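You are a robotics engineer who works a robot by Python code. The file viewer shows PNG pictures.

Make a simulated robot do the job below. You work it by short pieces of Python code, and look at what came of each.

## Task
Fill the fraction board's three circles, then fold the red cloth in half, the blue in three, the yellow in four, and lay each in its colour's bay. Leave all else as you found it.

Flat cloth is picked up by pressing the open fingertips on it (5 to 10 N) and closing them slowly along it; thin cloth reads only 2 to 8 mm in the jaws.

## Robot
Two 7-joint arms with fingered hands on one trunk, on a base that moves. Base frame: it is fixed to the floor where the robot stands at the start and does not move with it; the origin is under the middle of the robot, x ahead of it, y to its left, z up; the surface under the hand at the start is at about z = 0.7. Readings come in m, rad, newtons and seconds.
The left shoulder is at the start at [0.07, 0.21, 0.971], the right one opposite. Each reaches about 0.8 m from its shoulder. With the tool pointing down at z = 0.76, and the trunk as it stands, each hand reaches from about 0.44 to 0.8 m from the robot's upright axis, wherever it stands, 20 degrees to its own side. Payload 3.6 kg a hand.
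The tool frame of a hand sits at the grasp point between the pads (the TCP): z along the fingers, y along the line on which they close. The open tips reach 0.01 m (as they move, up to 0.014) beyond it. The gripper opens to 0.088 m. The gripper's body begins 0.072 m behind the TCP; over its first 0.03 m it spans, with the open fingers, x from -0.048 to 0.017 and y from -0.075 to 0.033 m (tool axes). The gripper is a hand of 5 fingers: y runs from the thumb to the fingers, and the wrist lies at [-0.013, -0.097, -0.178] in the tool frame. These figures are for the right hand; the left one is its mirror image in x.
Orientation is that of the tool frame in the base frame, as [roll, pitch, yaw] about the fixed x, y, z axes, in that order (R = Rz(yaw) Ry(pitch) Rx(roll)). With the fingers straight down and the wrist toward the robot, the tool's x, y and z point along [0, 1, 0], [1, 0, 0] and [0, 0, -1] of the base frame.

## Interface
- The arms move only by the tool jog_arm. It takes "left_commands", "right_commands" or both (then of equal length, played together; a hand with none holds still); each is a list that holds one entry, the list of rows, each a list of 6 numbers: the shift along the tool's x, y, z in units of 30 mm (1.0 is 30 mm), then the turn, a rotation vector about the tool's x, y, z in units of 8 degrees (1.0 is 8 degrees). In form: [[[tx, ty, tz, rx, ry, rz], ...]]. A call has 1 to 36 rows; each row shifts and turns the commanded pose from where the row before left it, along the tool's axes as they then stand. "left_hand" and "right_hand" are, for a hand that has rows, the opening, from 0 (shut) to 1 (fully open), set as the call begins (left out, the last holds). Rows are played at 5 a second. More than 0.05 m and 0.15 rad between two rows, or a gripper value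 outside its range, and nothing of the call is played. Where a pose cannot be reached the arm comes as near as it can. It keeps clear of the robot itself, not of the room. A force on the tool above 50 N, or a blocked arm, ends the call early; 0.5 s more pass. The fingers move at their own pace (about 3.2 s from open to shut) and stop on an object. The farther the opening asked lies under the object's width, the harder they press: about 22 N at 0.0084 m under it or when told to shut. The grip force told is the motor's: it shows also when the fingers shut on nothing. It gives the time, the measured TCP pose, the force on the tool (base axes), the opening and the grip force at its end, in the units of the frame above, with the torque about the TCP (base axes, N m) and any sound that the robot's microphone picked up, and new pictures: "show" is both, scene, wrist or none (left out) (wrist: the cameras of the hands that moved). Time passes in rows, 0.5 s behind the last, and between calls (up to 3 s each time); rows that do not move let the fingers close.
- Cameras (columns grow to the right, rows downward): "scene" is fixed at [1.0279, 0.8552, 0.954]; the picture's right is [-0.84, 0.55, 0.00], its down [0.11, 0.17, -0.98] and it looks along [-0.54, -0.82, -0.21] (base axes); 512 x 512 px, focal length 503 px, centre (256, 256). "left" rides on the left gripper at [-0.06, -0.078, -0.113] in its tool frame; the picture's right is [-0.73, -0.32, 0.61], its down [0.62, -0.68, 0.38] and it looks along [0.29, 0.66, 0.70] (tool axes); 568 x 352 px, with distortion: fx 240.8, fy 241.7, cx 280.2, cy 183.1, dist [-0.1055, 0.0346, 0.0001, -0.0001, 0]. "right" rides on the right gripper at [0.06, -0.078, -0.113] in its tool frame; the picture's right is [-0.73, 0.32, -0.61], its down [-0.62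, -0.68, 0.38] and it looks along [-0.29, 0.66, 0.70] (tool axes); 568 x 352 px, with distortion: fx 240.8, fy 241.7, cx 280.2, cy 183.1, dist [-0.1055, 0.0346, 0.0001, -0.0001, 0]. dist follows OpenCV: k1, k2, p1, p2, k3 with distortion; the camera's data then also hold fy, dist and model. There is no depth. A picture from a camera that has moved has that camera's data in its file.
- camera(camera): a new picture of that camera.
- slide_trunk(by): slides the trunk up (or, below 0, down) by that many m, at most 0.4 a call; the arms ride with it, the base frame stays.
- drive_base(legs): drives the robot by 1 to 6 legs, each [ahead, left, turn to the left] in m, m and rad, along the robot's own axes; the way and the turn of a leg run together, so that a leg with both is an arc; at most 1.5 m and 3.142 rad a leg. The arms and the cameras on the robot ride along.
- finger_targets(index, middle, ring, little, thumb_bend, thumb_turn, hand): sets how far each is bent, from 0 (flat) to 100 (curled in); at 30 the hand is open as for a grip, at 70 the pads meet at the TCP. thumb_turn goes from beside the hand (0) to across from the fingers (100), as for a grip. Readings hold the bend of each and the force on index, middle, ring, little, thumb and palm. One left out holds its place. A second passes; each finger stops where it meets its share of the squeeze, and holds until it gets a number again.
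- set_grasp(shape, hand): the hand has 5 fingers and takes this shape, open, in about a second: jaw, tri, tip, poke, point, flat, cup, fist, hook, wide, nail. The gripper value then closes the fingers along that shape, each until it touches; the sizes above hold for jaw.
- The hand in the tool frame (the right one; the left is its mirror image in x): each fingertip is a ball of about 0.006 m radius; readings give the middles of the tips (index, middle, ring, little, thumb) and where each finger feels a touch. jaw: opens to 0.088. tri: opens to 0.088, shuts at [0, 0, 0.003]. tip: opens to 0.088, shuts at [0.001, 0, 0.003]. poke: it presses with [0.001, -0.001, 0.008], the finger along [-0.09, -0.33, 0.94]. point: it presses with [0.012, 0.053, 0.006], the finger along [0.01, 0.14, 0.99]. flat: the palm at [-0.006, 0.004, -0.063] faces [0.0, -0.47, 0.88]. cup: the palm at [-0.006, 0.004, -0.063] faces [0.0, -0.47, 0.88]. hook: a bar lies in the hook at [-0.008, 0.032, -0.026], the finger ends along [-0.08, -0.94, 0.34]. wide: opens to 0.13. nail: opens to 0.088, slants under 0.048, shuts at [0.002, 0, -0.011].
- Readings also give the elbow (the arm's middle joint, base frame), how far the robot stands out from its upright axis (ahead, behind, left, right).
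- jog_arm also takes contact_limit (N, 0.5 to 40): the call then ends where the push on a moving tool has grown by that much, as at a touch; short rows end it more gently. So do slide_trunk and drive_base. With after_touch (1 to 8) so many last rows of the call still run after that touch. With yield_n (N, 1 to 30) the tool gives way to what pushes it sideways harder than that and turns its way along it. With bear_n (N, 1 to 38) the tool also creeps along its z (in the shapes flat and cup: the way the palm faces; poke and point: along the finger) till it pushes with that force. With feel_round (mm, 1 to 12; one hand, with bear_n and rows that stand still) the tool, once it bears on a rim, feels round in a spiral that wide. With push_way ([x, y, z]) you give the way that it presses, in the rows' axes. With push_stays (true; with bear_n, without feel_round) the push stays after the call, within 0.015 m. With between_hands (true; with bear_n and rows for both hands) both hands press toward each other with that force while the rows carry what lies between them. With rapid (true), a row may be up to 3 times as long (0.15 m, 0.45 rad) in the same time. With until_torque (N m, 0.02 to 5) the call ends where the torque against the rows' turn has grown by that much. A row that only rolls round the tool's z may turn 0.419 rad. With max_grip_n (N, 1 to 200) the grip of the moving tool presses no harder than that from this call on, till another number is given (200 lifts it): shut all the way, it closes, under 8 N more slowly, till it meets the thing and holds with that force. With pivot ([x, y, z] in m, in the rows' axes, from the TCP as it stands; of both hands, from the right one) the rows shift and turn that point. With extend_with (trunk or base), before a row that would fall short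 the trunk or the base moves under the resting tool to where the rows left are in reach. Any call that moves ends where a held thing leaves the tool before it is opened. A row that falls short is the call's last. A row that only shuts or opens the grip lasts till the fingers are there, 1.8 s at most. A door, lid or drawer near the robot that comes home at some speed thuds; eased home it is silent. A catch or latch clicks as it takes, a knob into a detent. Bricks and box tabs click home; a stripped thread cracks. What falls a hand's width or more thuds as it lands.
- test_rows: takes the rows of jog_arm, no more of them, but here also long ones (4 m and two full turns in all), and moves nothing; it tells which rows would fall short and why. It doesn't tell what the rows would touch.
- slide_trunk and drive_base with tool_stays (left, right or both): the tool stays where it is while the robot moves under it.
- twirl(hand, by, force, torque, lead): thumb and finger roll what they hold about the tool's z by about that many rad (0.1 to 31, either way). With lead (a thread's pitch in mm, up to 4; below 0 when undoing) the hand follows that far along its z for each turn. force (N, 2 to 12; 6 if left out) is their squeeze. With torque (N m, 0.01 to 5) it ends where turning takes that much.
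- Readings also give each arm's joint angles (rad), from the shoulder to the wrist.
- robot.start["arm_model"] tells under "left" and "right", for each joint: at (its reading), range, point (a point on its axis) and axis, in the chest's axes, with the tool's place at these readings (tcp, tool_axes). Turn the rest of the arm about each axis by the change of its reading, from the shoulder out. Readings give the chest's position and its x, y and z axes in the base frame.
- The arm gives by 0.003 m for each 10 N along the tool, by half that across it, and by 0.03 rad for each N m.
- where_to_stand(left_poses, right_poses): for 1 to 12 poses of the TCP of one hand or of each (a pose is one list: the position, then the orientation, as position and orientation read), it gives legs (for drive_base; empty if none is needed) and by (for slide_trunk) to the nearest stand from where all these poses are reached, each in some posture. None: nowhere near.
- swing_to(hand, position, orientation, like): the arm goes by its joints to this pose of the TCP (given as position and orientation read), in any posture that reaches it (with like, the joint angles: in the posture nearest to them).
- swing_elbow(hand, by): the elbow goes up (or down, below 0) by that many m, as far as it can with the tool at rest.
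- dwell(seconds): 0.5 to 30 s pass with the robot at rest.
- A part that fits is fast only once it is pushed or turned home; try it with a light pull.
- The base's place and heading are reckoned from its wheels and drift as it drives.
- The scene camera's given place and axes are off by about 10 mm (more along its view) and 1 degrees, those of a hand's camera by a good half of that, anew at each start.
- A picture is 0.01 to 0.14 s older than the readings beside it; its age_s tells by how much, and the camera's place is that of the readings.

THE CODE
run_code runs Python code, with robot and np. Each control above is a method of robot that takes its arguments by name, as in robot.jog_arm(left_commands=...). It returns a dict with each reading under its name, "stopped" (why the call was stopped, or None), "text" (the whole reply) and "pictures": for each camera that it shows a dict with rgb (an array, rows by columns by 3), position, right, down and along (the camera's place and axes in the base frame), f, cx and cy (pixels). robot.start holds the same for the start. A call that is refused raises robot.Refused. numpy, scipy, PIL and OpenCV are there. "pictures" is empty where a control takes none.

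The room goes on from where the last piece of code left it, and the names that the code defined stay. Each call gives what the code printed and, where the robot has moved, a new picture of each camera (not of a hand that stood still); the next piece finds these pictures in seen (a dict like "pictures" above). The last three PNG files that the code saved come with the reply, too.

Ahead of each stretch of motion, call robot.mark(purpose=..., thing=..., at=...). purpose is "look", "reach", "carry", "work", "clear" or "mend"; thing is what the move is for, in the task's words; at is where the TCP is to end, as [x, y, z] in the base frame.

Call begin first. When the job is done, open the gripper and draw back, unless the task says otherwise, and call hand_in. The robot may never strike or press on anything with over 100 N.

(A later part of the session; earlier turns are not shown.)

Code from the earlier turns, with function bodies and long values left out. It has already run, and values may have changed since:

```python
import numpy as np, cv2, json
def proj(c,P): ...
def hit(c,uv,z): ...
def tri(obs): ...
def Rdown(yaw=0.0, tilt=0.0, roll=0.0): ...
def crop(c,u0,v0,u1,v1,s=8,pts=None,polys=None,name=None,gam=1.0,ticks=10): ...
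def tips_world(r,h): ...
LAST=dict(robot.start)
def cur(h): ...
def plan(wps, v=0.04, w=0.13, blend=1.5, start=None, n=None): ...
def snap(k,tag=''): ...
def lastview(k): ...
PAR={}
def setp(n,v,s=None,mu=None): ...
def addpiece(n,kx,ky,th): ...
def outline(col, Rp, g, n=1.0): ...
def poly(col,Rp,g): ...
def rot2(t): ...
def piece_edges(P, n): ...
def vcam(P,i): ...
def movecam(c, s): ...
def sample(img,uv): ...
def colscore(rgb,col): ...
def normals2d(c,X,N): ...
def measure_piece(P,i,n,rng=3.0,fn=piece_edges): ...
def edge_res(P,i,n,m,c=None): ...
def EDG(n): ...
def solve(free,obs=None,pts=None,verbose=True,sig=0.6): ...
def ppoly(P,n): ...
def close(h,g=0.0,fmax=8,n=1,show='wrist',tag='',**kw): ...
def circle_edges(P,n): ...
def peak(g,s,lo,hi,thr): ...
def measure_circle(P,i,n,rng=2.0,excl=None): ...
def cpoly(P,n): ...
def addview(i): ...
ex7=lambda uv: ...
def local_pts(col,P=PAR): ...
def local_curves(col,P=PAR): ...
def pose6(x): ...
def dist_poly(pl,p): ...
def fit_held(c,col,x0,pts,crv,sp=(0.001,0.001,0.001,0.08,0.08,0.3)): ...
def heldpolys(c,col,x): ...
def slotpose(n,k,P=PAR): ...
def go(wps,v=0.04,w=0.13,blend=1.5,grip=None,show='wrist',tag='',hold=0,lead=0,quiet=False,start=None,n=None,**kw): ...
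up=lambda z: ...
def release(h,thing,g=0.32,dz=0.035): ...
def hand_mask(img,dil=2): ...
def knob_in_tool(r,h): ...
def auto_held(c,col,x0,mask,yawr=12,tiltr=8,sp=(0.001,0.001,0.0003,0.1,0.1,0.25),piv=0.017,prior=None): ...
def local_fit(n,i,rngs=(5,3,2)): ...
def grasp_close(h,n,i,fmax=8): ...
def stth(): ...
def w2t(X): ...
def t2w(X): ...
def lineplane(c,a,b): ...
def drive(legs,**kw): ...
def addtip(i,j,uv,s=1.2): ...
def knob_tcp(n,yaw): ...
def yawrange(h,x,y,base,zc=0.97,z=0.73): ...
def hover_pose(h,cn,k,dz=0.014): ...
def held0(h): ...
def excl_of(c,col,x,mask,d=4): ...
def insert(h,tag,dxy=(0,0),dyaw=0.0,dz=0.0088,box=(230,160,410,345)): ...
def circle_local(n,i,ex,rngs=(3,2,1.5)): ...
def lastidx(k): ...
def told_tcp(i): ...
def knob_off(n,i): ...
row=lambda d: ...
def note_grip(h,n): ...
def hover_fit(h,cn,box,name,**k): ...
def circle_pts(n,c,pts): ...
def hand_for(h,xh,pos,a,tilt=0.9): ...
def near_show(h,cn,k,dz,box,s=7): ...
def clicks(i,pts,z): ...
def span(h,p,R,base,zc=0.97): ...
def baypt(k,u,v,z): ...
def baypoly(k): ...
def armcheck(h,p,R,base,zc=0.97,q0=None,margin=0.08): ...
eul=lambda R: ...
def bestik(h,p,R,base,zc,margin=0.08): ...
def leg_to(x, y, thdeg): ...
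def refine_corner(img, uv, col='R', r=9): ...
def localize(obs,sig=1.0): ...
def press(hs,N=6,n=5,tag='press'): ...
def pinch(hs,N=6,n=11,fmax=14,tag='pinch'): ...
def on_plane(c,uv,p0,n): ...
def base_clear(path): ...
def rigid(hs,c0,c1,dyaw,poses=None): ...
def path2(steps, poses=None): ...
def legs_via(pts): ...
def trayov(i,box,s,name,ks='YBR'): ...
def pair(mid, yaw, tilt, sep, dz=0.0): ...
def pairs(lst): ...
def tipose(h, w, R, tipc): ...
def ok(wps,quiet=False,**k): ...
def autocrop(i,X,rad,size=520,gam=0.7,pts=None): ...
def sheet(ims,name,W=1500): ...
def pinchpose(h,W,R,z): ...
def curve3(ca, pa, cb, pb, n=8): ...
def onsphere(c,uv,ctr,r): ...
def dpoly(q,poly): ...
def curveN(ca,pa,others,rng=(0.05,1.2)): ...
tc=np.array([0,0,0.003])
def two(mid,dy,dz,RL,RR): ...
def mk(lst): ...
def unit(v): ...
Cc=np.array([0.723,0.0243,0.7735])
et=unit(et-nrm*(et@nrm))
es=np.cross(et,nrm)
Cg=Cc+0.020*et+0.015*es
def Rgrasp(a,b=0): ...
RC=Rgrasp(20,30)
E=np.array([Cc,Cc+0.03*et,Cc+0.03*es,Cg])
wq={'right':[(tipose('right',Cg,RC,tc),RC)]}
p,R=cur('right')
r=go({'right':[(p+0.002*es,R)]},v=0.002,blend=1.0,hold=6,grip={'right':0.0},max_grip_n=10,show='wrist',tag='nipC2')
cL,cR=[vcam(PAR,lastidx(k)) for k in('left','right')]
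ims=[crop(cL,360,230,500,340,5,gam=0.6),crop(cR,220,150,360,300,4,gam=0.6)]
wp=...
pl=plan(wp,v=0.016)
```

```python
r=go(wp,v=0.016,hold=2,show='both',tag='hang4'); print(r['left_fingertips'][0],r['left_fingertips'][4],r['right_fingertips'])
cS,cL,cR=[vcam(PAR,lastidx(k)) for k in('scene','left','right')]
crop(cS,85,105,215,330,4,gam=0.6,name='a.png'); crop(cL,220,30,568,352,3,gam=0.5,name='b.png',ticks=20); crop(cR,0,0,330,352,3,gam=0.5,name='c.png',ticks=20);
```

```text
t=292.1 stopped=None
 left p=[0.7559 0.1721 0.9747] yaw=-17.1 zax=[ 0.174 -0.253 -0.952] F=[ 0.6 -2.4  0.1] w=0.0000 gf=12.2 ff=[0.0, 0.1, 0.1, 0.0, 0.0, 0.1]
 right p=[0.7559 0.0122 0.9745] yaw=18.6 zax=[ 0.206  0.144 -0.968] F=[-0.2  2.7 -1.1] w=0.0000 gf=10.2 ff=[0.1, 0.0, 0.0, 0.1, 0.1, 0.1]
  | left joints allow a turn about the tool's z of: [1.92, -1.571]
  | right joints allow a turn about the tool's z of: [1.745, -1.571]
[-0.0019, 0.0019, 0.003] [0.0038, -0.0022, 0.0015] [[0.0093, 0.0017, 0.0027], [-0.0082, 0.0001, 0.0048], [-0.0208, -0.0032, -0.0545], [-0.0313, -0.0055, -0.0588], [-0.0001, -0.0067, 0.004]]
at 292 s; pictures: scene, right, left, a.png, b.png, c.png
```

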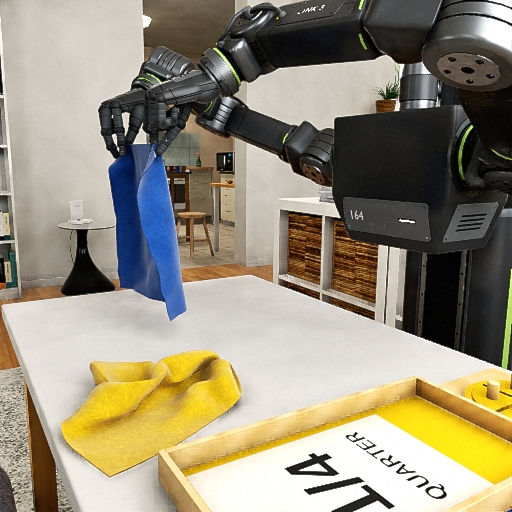

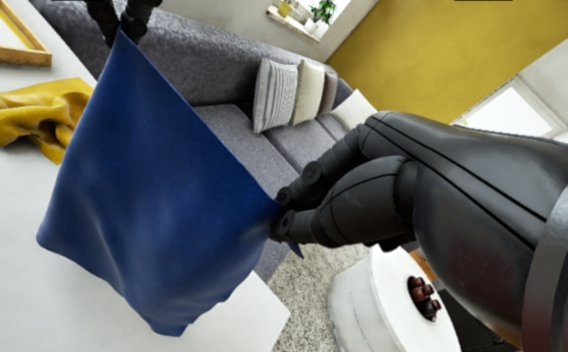

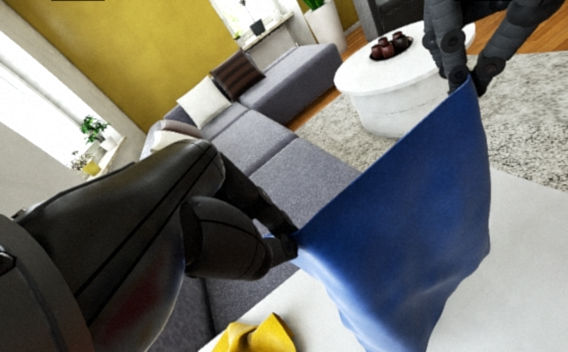

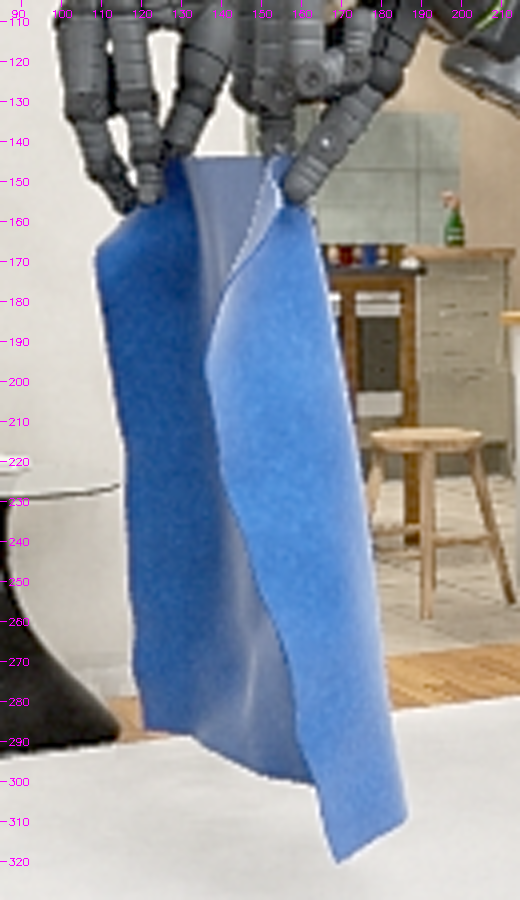

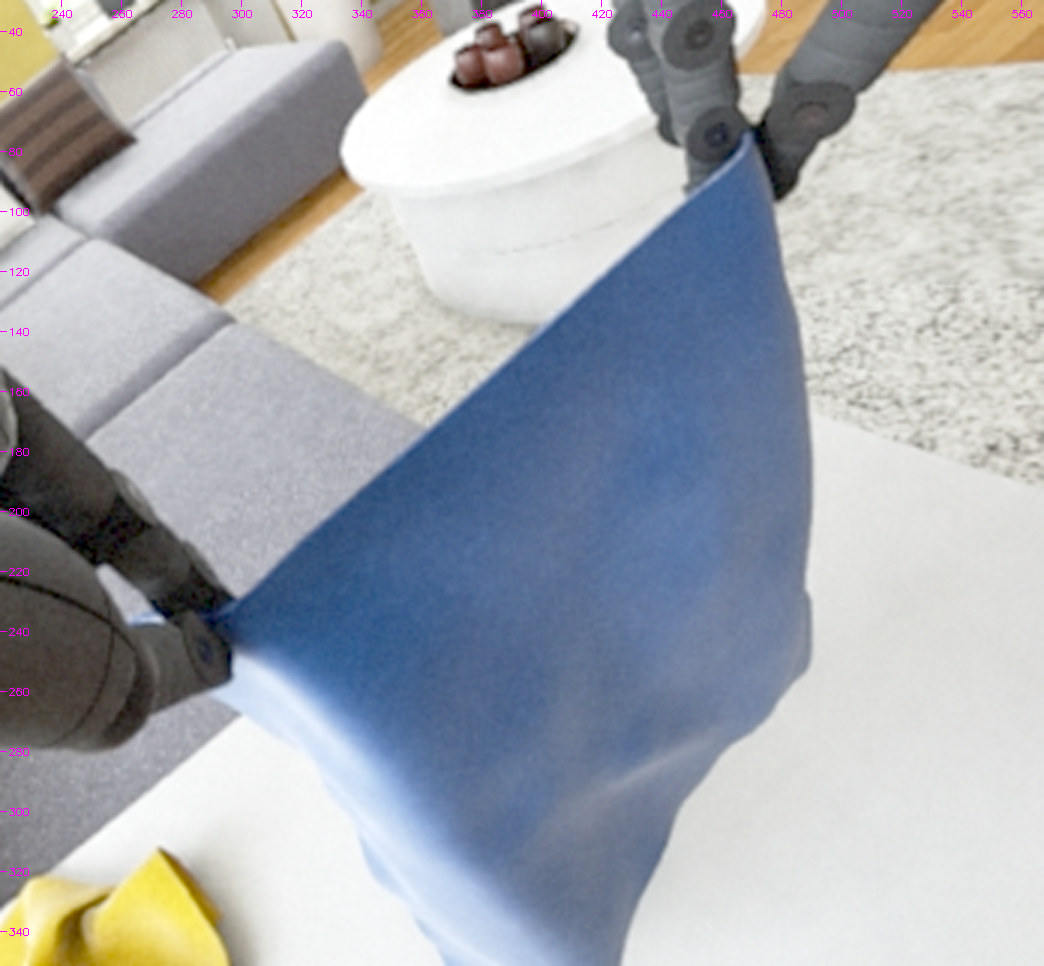

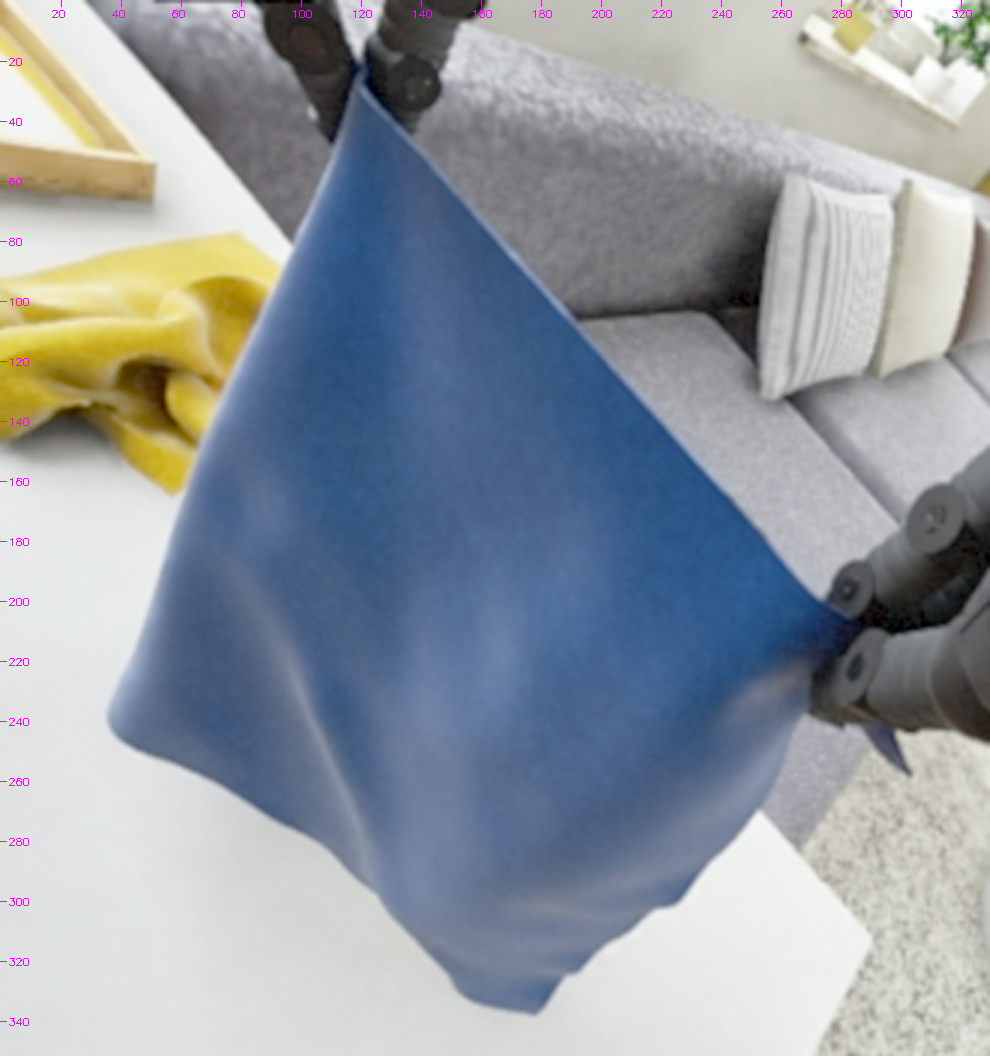

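```python
LAY=[([0.86,0.09,0.965],0.154,-0.012,Rdown(-16,25,-12),Rdown(18,22,0)),
     ([0.925,0.09,0.945],0.154,-0.012,Rdown(-16,32,-12),Rdown(18,30,0)),
     ([0.905,0.09,0.915],0.154,-0.012,Rdown(-16,32,-12),Rdown(18,30,0)),
     ([0.80,0.09,0.835],0.155,-0.006,Rdown(-18,30,-8),Rdown(18,30,0)),
     ([0.715,0.09,0.765],0.155,0.0,Rdown(-20,30,-4),Rdown(18,30,0)),
     ([0.675,0.09,0.735],0.155,0.0,Rdown(-20,30,0),Rdown(18,30,0))]
wp=mk(LAY); print(ok(wp,v=0.018),len(plan(wp,v=0.018)['left']))
for h in wp:
    q,e,Wp=bestik(h,*wp[h][-1],(0.234,0.228,0.3),0.97); print(h,round(e,4),q.round(2),Wp[3].round(2))
```

```text
True 31
left 0.0 [ 2.13 -0.24 -2.49  2.21  0.35 -1.33  2.72] [0.56 0.35 1.11]
right 0.0074 [ 1.86  1.4  -2.48  2.43 -0.32 -0.73  1.77] [ 0.38 -0.28  0.97]
at 293 s; pictures: scene
```

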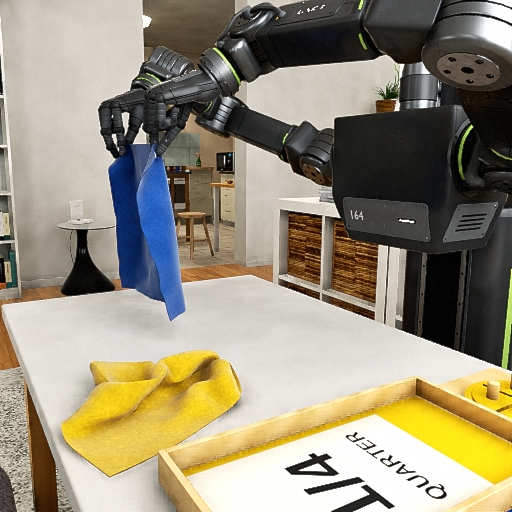

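```python
LAY[1]=([0.91,0.09,0.945],)+LAY[1][1:]; LAY[2]=([0.885,0.09,0.915],)+LAY[2][1:]; LAY[3]=([0.775,0.09,0.83],)+LAY[3][1:]
robot.mark(purpose='work',thing='blue cloth',at=list(wp['right'][-1][0]))
r=go(mk(LAY[:4]),v=[0.022,0.015,0.012,0.014],show='both',tag='lay1'); print(r['left_fingertips'][0],r['left_fingertips'][4],r['right_fingertips'])
```

```text
t=298.4 stopped=None
 left p=[0.7703 0.1644 0.8276] yaw=-21.7 zax=[ 0.432 -0.29  -0.854] F=[ 0.5 -0.9  0.3] w=0.0000 gf=12.3 ff=[0.0, 0.0, 0.0, 0.0, 0.0, 0.1]
 right p=[0.7702 0.0101 0.8331] yaw=18.2 zax=[ 0.478  0.159 -0.864] F=[ 0.1  1.6 -0.7] w=0.0000 gf=10.5 ff=[0.0, 0.0, 0.1, 0.0, 0.0, 0.1]
  | left joints allow a turn about the tool's z of: [3.491, -1.396]
  | right joints allow a turn about the tool's z of: [1.745, -0.349]
[-0.0019, 0.0019, 0.003] [0.0038, -0.0022, 0.0015] [[0.0087, 0.0003, 0.0026], [-0.0082, 0.0001, 0.0048], [-0.0208, -0.0032, -0.0545], [-0.0313, -0.0055, -0.0588], [-0.0001, -0.0067, 0.004]]
at 298 s; pictures: scene, right, left
```

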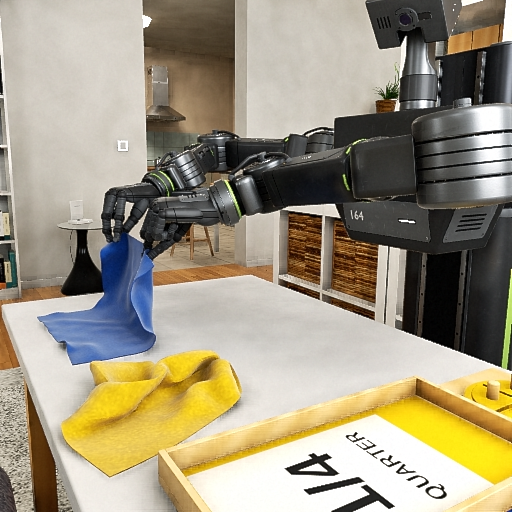

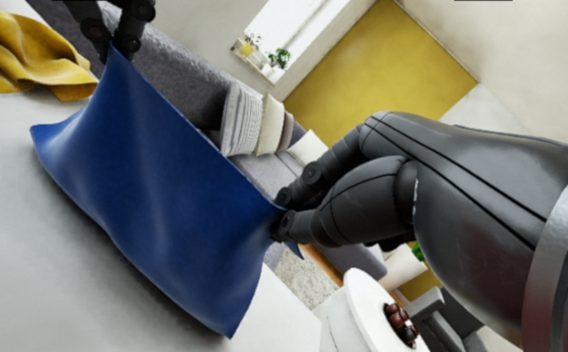

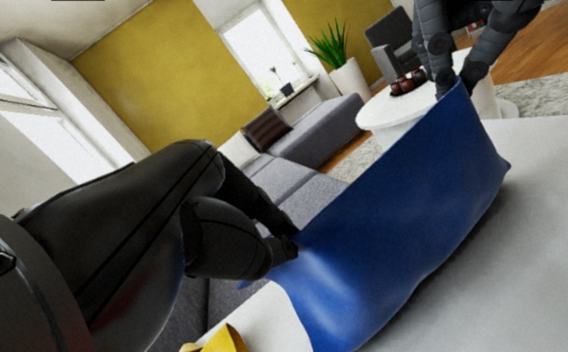

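```python
r=go(mk(LAY[4:]),v=0.014,show='both',tag='lay2'); print(r['left_elbow'],r['right_elbow'])
cS,cL,cR=[vcam(PAR,lastidx(k)) for k in('scene','left','right')]
crop(cS,30,250,260,380,6,gam=0.6,name='a.png');
```

```text
t=301.5 stopped=None
 left p=[0.6706 0.1661 0.7354] yaw=-20.3 zax=[ 0.466 -0.17  -0.869] F=[ 0.  -1.1  0.5] w=0.0000 gf=12.6 ff=[0.1, 0.1, 0.0, 0.1, 0.1, 0.0]
 right p=[0.67   0.0101 0.735 ] yaw=18.0 zax=[ 0.475  0.152 -0.867] F=[-0.4  2.  -0.6] w=0.0000 gf=10.1 ff=[0.1, 0.0, 0.0, 0.0, 0.1, 0.0]
  | left joints allow a turn about the tool's z of: [4.538, -0.349]
  | right joints allow a turn about the tool's z of: [0.175, -0.524]
[0.59, 0.391, 1.08] [0.366, -0.285, 0.952]
at 302 s; pictures: scene, right, left, a.png
```

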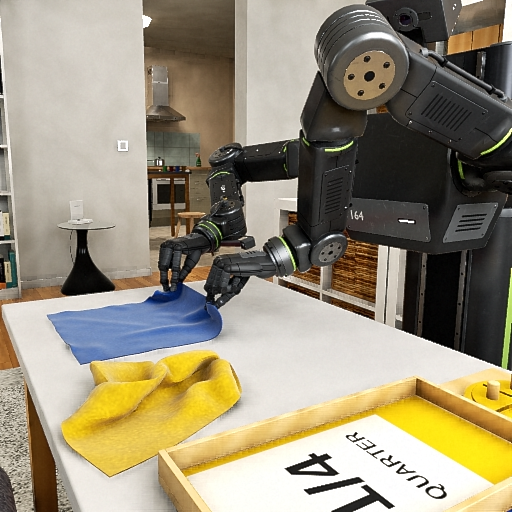

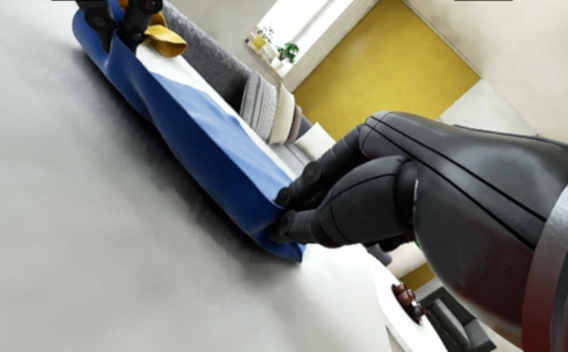

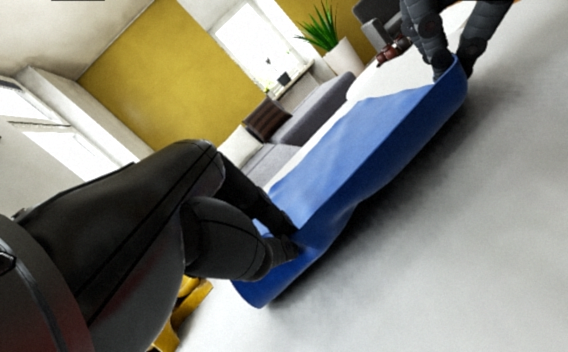

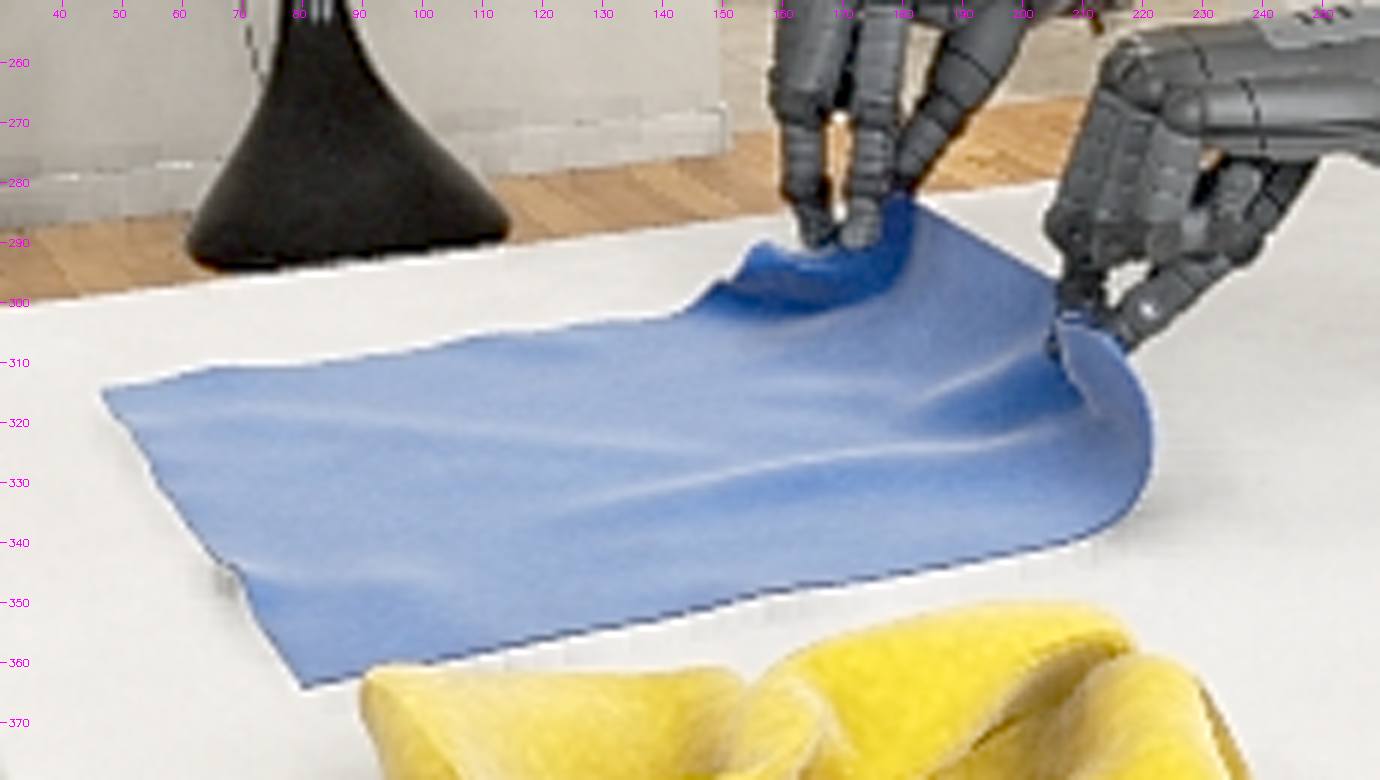

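```python
for n,uv in (('farR',(47,314)),('farL',(80,364)),('left side',(205,340.5)),('right side',(143,302.5))): print(n,hit(cS,uv,0.7025))
print('side tip',*tri([(cS,(214,337)),(cL,(256,308)),(cR,(72.5,26))]))
for h in('left','right'): print(h,t2w(tips_world(LAST,h)[0]),t2w(tips_world(LAST,h)[4]))
sheet([crop(cL,215,180,345,315,6,gam=0.5),crop(cR,60,0,200,100,6,gam=0.5),crop(cS,185,285,240,345,12,gam=0.6)],'a.png',W=1700)
```

```text
farR [ 0.8817 -0.0327  0.7025]
farL [0.8903 0.2161 0.7025]
left side [0.7149 0.221  0.7025]
right side [ 0.718  -0.0191  0.7025]
side tip [0.6978 0.2263 0.7076] [array([ 3.1, -0.9]), array([-4.9, -0. ]), array([6.3, 9.8])]
left [0.6775 0.1655 0.7337] [0.6754 0.1723 0.733 ]
right [0.6737 0.0211 0.7329] [0.6714 0.0111 0.7282]
at 302 s; pictures: a.png
```

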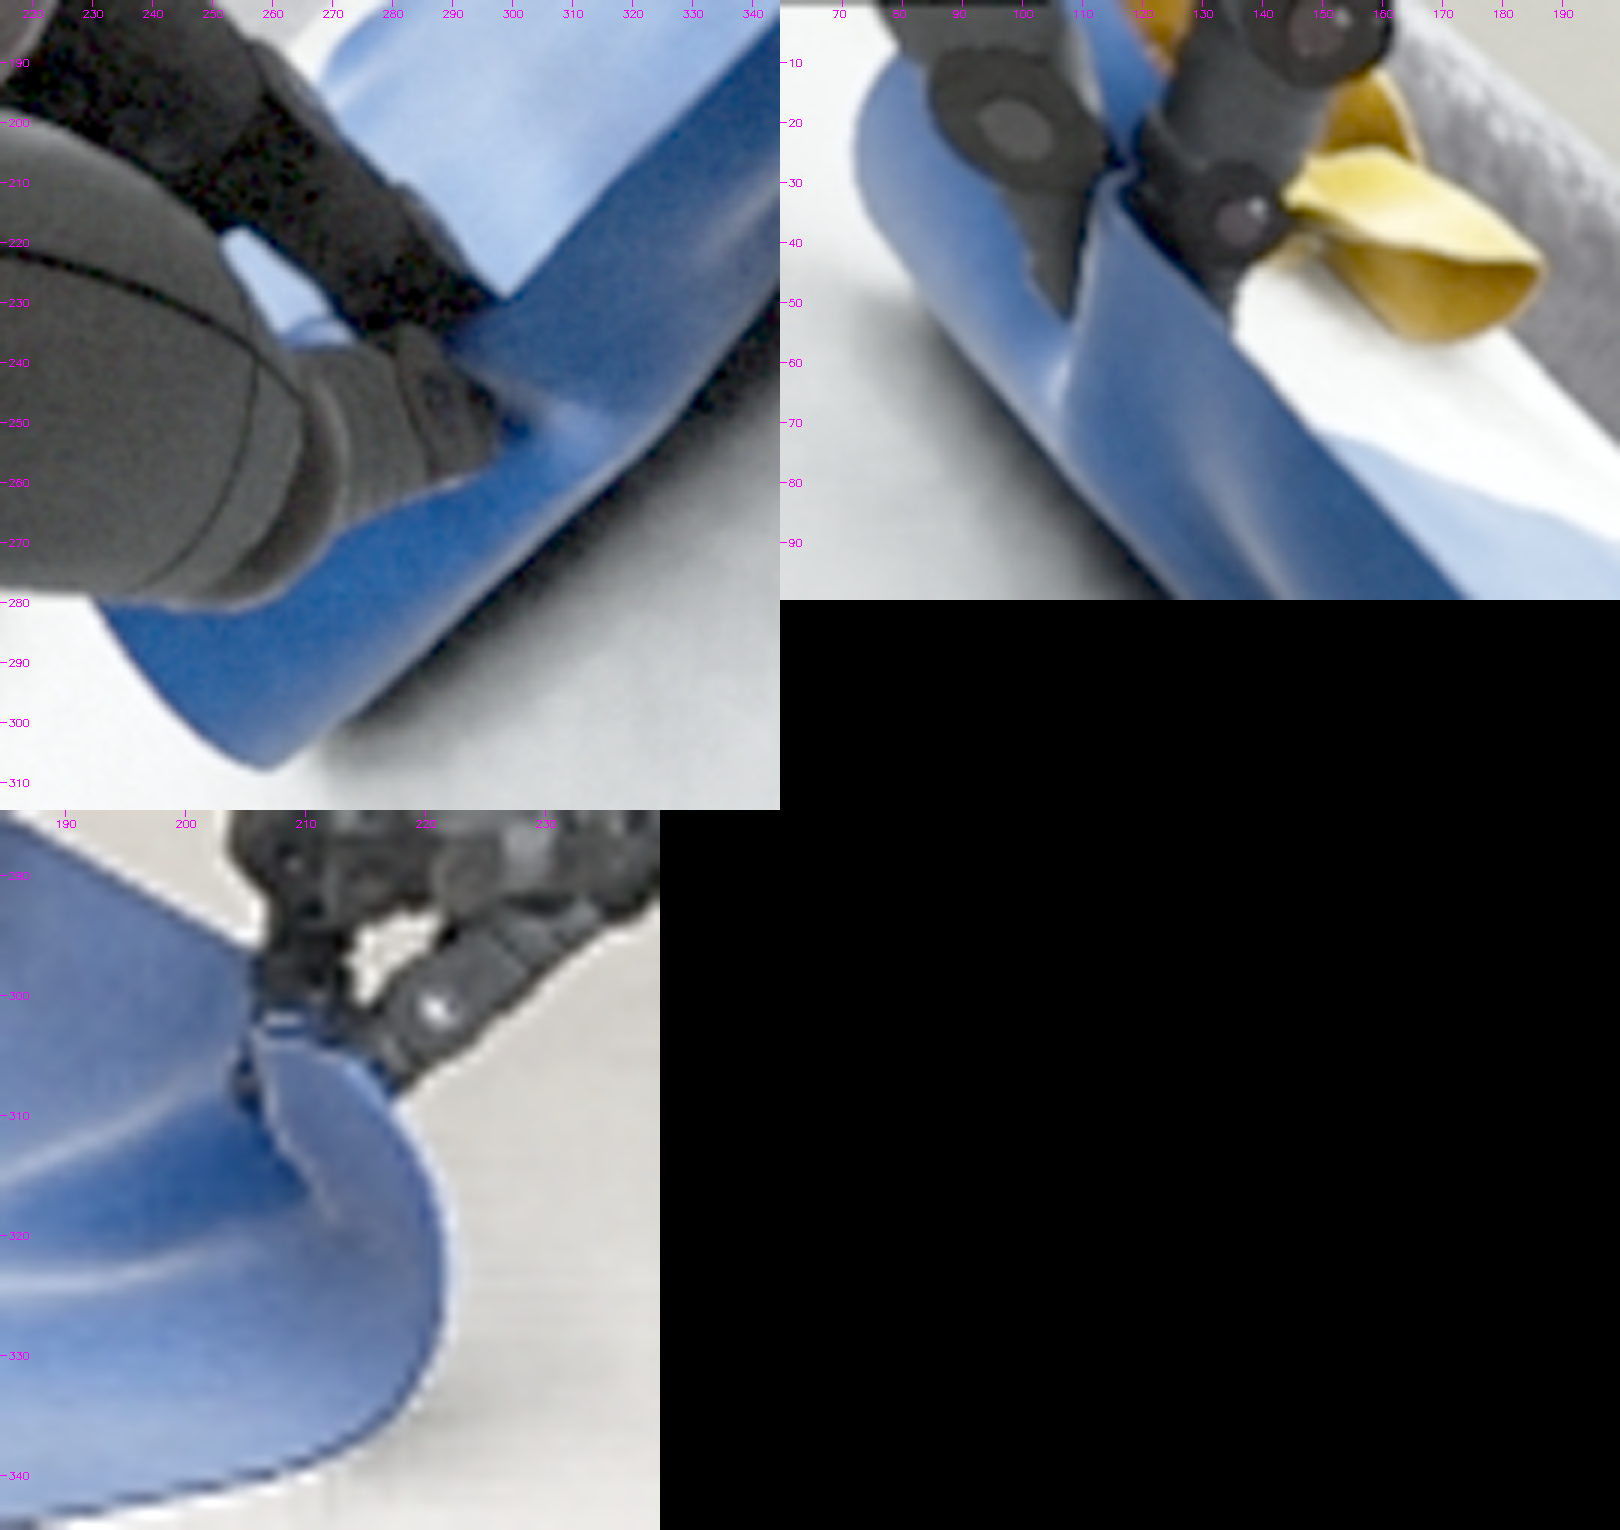

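```python
p,R=cur('left'); p1=p+R@[0.003,0.014,0]+[0.002,0,-0.003]; p2=p1+[0,0.032,0]
wp={'left':[(p1,R),(p2,R)]}
robot.mark(purpose='reach',thing='blue cloth',at=list(p2))
if ok(wp,v=[0.003,0.006],blend=1.0):
    r=go(wp,v=[0.003,0.006],blend=1.0,grip={'left':0.25},show='both',tag='slideD'); print(t2w(tips_world(r,'left')[0]),t2w(tips_world(r,'left')[4]))
    snap('right'); cS,cL,cR=[vcam(PAR,lastidx(k)) for k in('scene','left','right')]
    sheet([crop(cL,215,180,365,335,5,gam=0.5),crop(cR,40,0,200,100,5,gam=0.5),crop(cS,175,275,255,350,10,gam=0.6)],'a.png',W=1700)
```

```text
t=304.4 stopped=None
 left p=[0.6855 0.1963 0.7396] yaw=-20.3 zax=[ 0.465 -0.171 -0.869] F=[ 0.8 -0.4  0.1] w=0.0233 gf=0.1 ff=[0.1, 0.0, 0.0, 0.0, 0.0, 0.0]
  | left joints allow a turn about the tool's z of: [4.712, 0.0]
[0.7051 0.1926 0.7455] [0.6767 0.2034 0.7287]
at 304 s; pictures: scene, left, a.png
```

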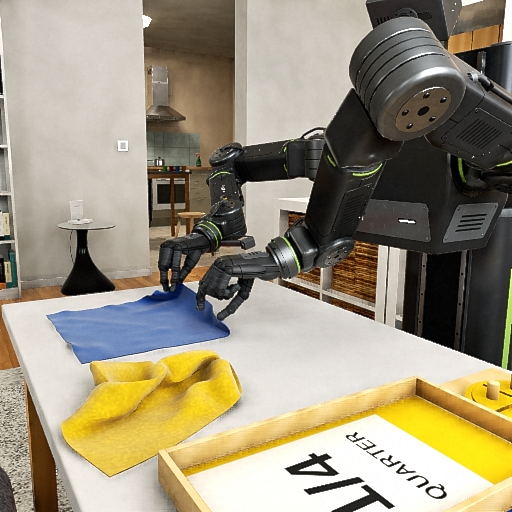

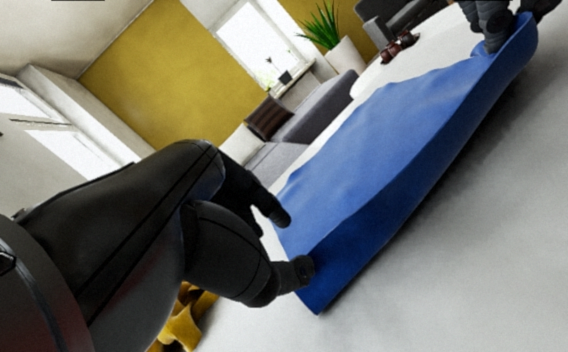

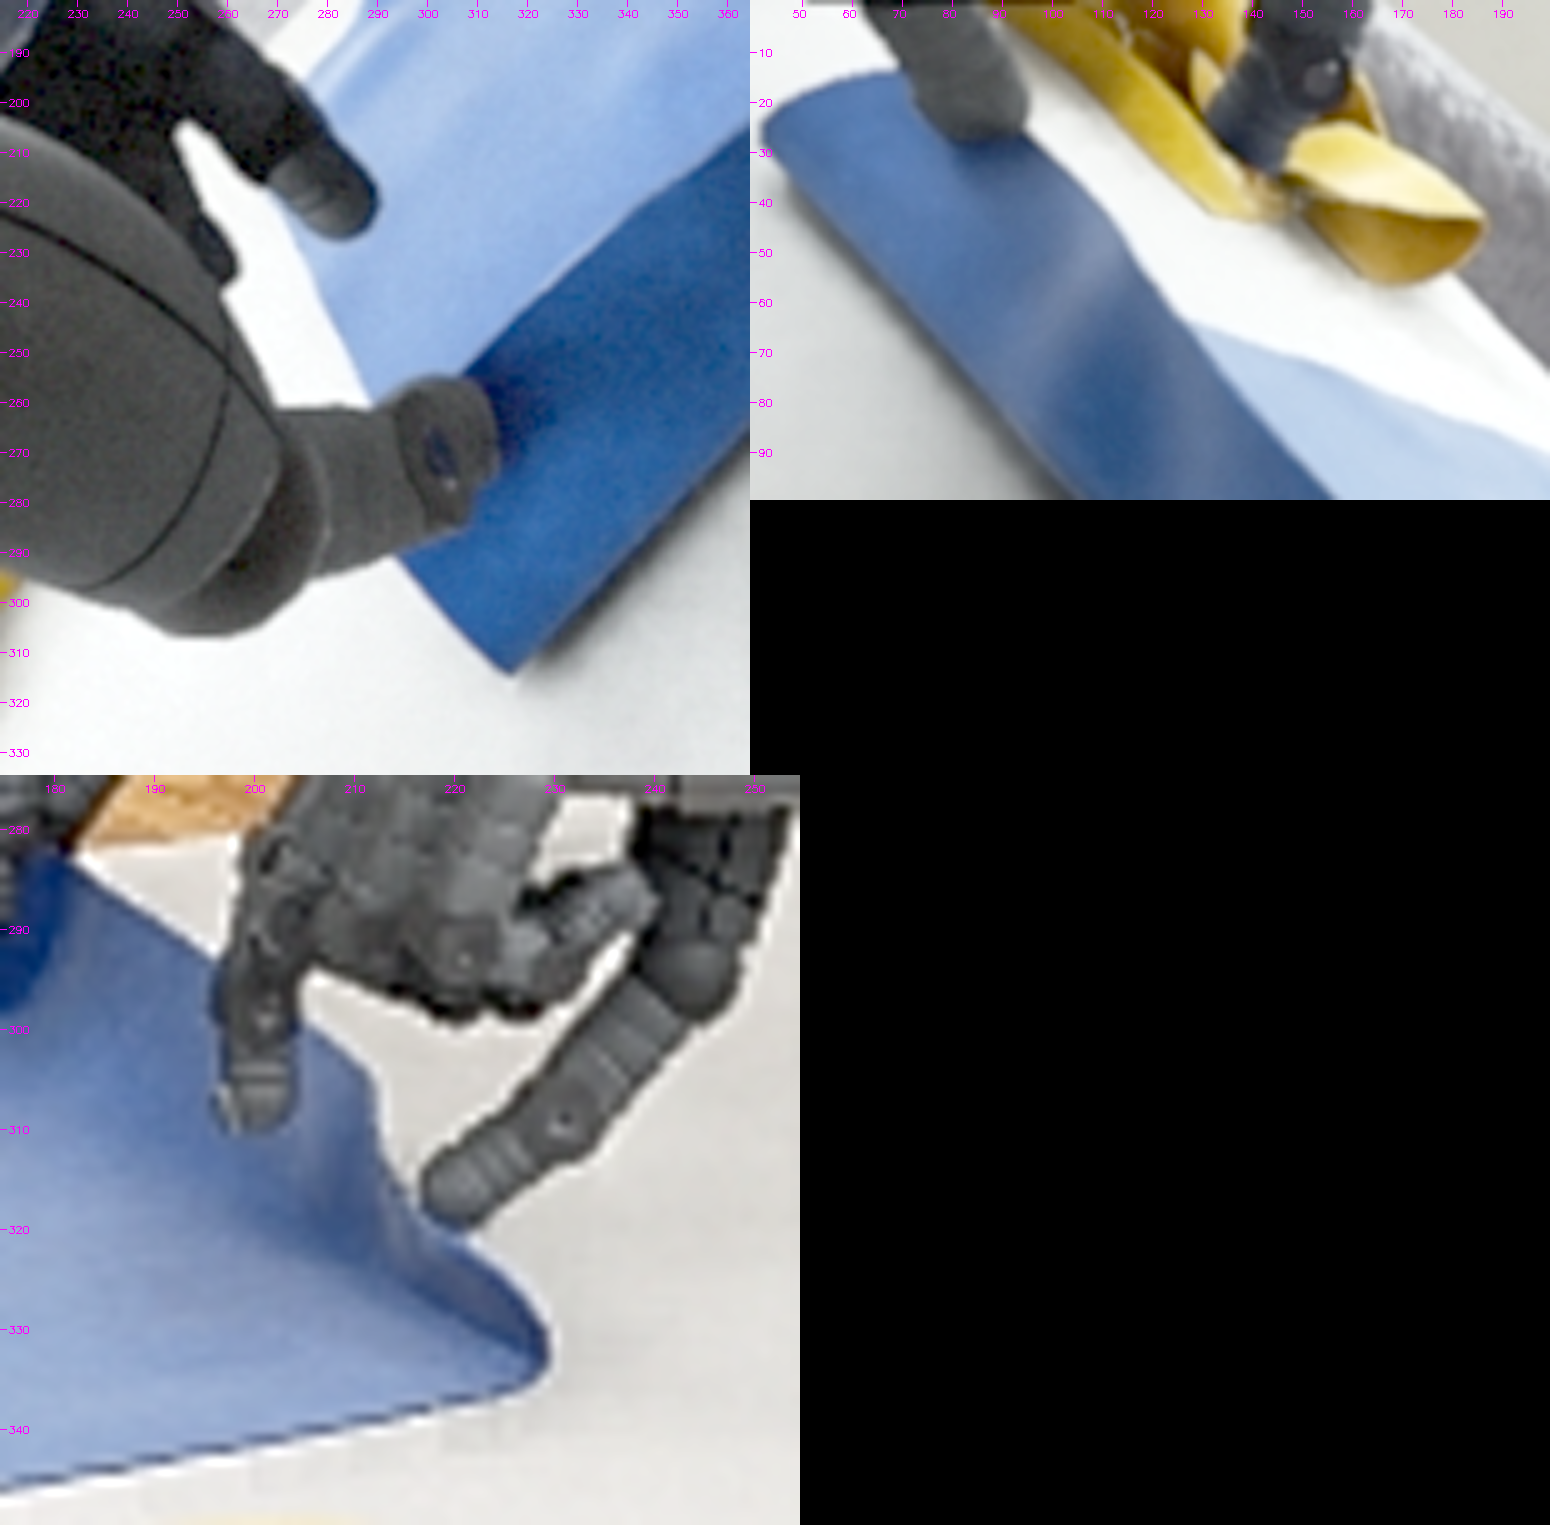

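```python
print('fold end',*tri([(cS,(228.5,334)),(cL,(316.5,314.5)),(cR,(42,26))]))
print(curveN(cL,[(308,253),(322,239),(340,221),(365,204)],[(cR,[(85,20),(96,28),(112,44),(118,54),(126,63),(157,100)]),(cS,[(220,321),(215,316),(212,311),(211.5,304),(205,299),(196,293)])],(0.1,0.3)))
print(curveN(cL,[(316.5,314.5),(304,302),(293.5,290.5)],[(cR,[(42,26),(47,19),(58,14.5),(70,13.5),(80,14)]),(cS,[(228.5,334),(229,330),(226,325),(220,321),(215,317)])],(0.1,0.3)))
print(curveN(cR,[(47,19),(58,14.5),(70,13.5)],[(cS,[(228.5,334),(229,330),(226,325),(220,321),(215,317)])],(0.15,0.35)))
```

```text
fold end [0.6719 0.2186 0.7047] [array([ 1.4, -0.5]), array([-2.8, -1.7]), array([1.7, 4.6])]
[[0.683  0.1959 0.728  1.7195]
 [0.6803 0.1842 0.7292 1.7818]
 [0.6761 0.17   0.7312 0.3998]
 [0.6667 0.1553 0.733  2.5685]]
[[0.6687 0.2174 0.7052 4.7176]
 [0.6715 0.2169 0.7152 2.4474]
 [0.6774 0.217  0.7214 1.9307]]
[[0.6737 0.2226 0.7115 1.1029]
 [0.6793 0.2245 0.717  0.0296]
 [0.6831 0.2218 0.7223 0.083 ]]
at 304 s; pictures: none, as the robot has not moved
```

```python
th=np.array(LAST['left_fingertips'][4]); print(th)
RD2=Rdown(-14,6)
wp={'left':[(tipose('left',[0.6735,0.203,0.722],Rdown(-17,18),th),Rdown(-17,18)),(tipose('left',[0.670,0.2035,0.7155],RD2,th),RD2)]}
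if ok(wp,v=0.01,w=0.09,blend=1.0):
    r=go(wp,v=0.01,w=0.09,blend=1.0,show='both',tag='atD2'); print(t2w(tips_world(r,'left')[0]),t2w(tips_world(r,'left')[4]))
    snap('right'); cS,cL,cR=[vcam(PAR,lastidx(k)) for k in('scene','left','right')]
    sheet([crop(cL,215,180,365,335,5,gam=0.5),crop(cR,30,0,190,100,5,gam=0.5),crop(cS,175,275,255,350,8,gam=0.6)],'a.png',W=1700)
```

```text
[-0.0001 -0.0177  0.0024]
t=306.1 stopped=None
 left p=[0.6813 0.1968 0.7196] yaw=-13.9 zax=[ 0.105 -0.026 -0.994] F=[0.6 0.2 0.4] w=0.0233 gf=0.0 ff=[0.1, 0.0, 0.0, 0.0, 0.0, 0.1]
  | left joints allow a turn about the tool's z of: [3.491, -1.745]
[0.7024 0.1946 0.7186] [0.669  0.2031 0.7153]
at 306 s; pictures: scene, left, a.png
```

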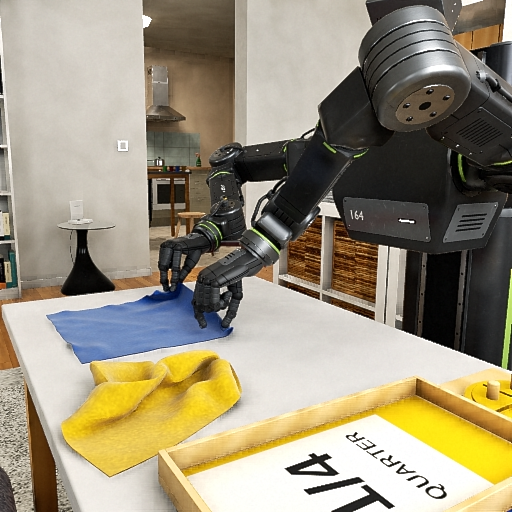

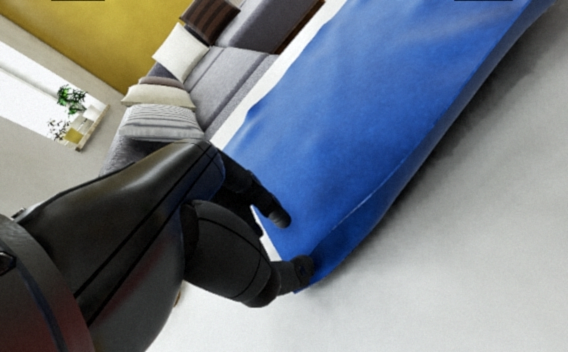

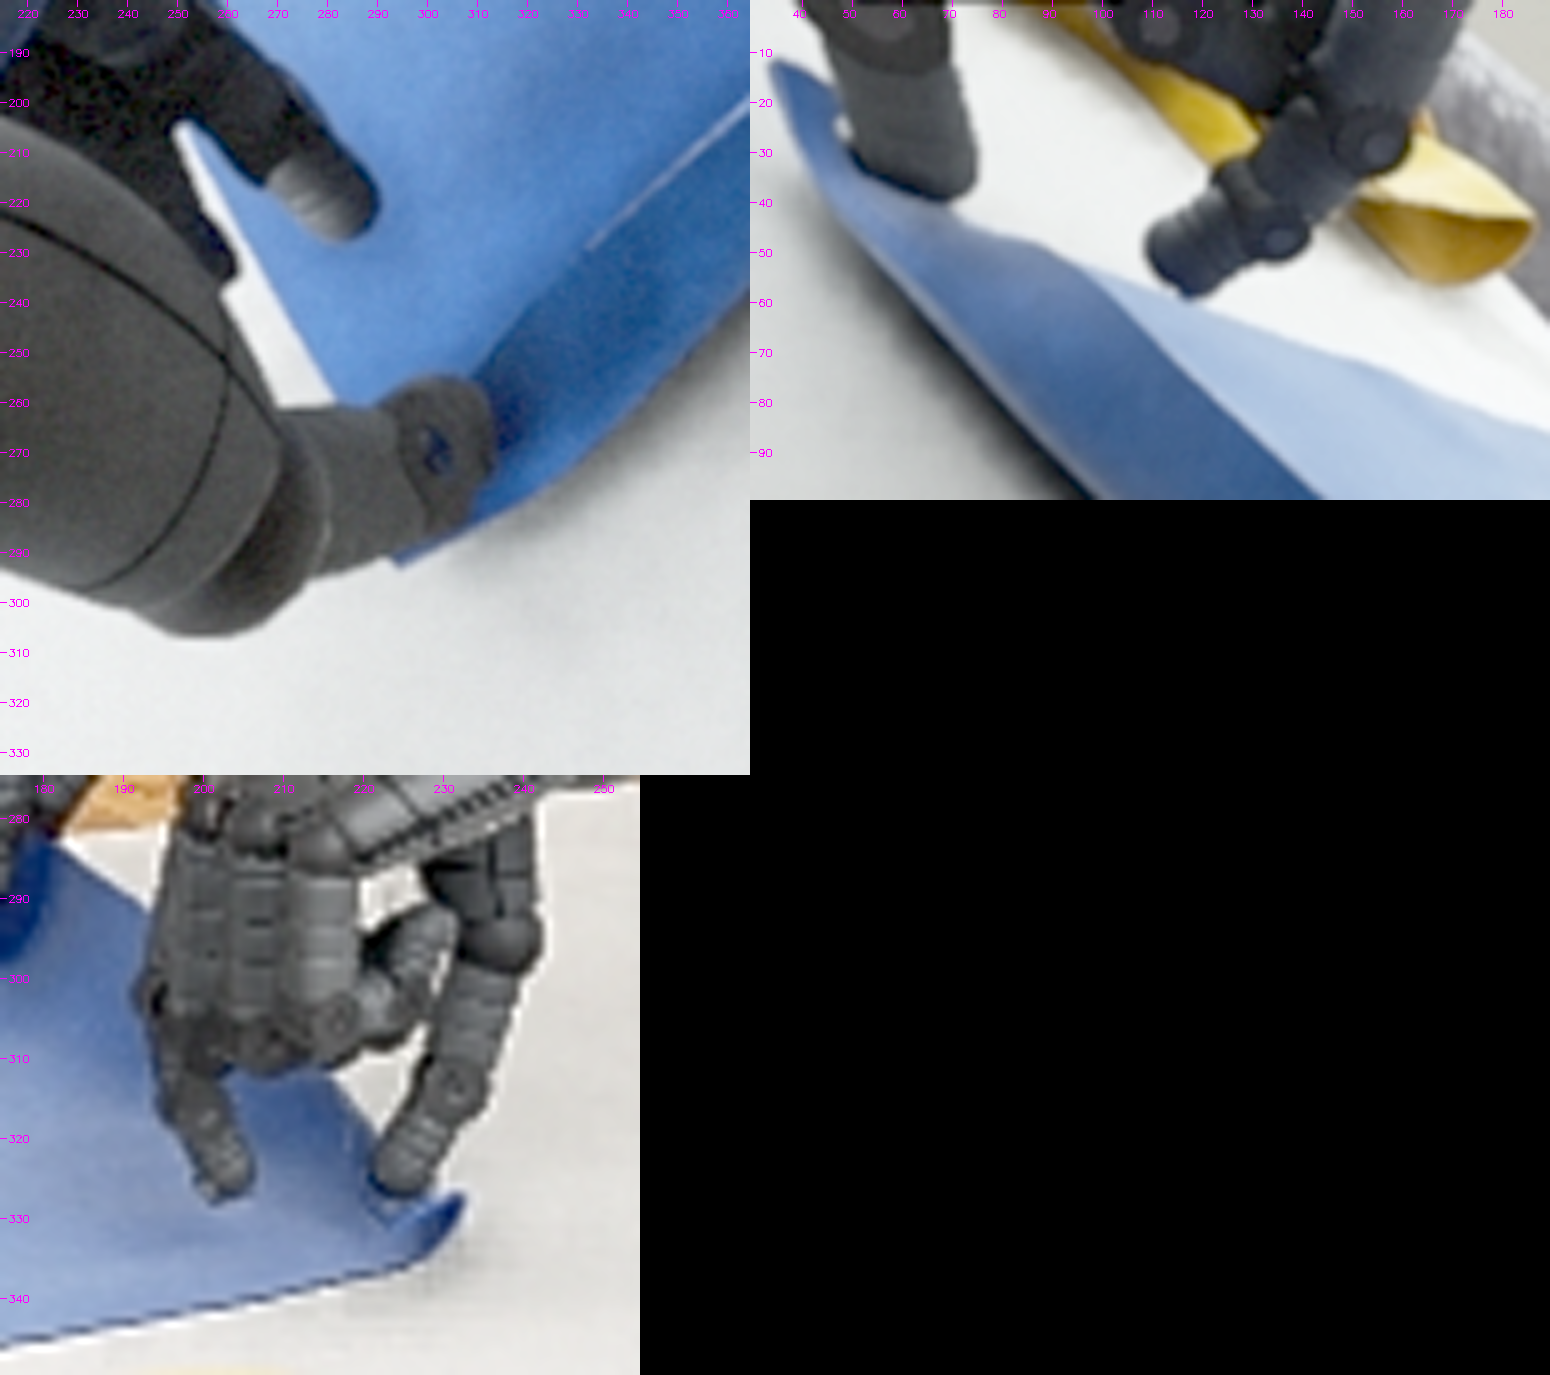

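```python
print('tip',*tri([(cS,(232,327)),(cL,(294,293)),(cR,(33.5,11))]))
print('side bend',hit(cS,(226,335),0.703))
print(curveN(cL,[(308,254),(320,241),(332,229),(350,212),(365,198)],[(cR,[(50,32),(70,42),(88,49),(100,57),(115,72),(144,100)]),(cS,[(223,331),(220,326),(221,319),(216,312),(205,299),(193,290)])],(0.1,0.3)))
print(curveN(cL,[(294,293),(310,284),(328,274),(345,257),(365,236)],[(cR,[(33.5,11),(38,26),(46,43),(60,59),(80,81),(98,100)])],(0.1,0.3)))
```

```text
tip [0.6641 0.2164 0.7135] [array([ 1.6, -0.3]), array([-1.8, -2.2]), array([2.2, 3.8])]
side bend [0.6777 0.2172 0.703 ]
[[0.6732 0.1962 0.7132 1.4923]
 [0.6694 0.1847 0.7187 0.4512]
 [0.6664 0.1749 0.7222 0.9586]
 [0.6633 0.1621 0.7251 2.1008]
 [0.6613 0.1523 0.7265 2.1785]]
[[0.6613 0.2153 0.715  1.5768]
 [0.6604 0.2062 0.7111 0.0562]
 [0.6575 0.1949 0.7098 0.0807]
 [0.658  0.1821 0.7082 0.1047]
 [0.6579 0.1666 0.708  0.068 ]]
at 306 s; pictures: none, as the robot has not moved
```

```python
wp={'left':[(tipose('left',w,RD2,th),RD2) for w in ([0.662,0.199,0.7215],[0.649,0.197,0.720],[0.646,0.199,0.712])]}
if ok(wp,v=0.005,blend=1.0):
    r=go(wp,v=0.005,blend=1.0,show='both',tag='atD3'); print(t2w(tips_world(r,'left')[0]),t2w(tips_world(r,'left')[4]))
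    snap('right'); cS,cL,cR=[vcam(PAR,lastidx(k)) for k in('scene','left','right')]
    sheet([crop(cL,215,160,365,315,5,gam=0.5),crop(cR,0,0,160,100,5,gam=0.5),crop(cS,190,275,270,350,8,gam=0.6)],'a.png',W=1700)
```

```text
t=308.1 stopped=None
 left p=[0.6594 0.1929 0.7161] yaw=-13.9 zax=[ 0.106 -0.024 -0.994] F=[0.1 0.2 0.4] w=0.0233 gf=0.0 ff=[0.0, 0.0, 0.0, 0.1, 0.0, 0.0]
  | left joints allow a turn about the tool's z of: [3.665, -1.571]
[0.6805 0.1907 0.7151] [0.6471 0.1992 0.7118]
at 308 s; pictures: scene, left, a.png
```

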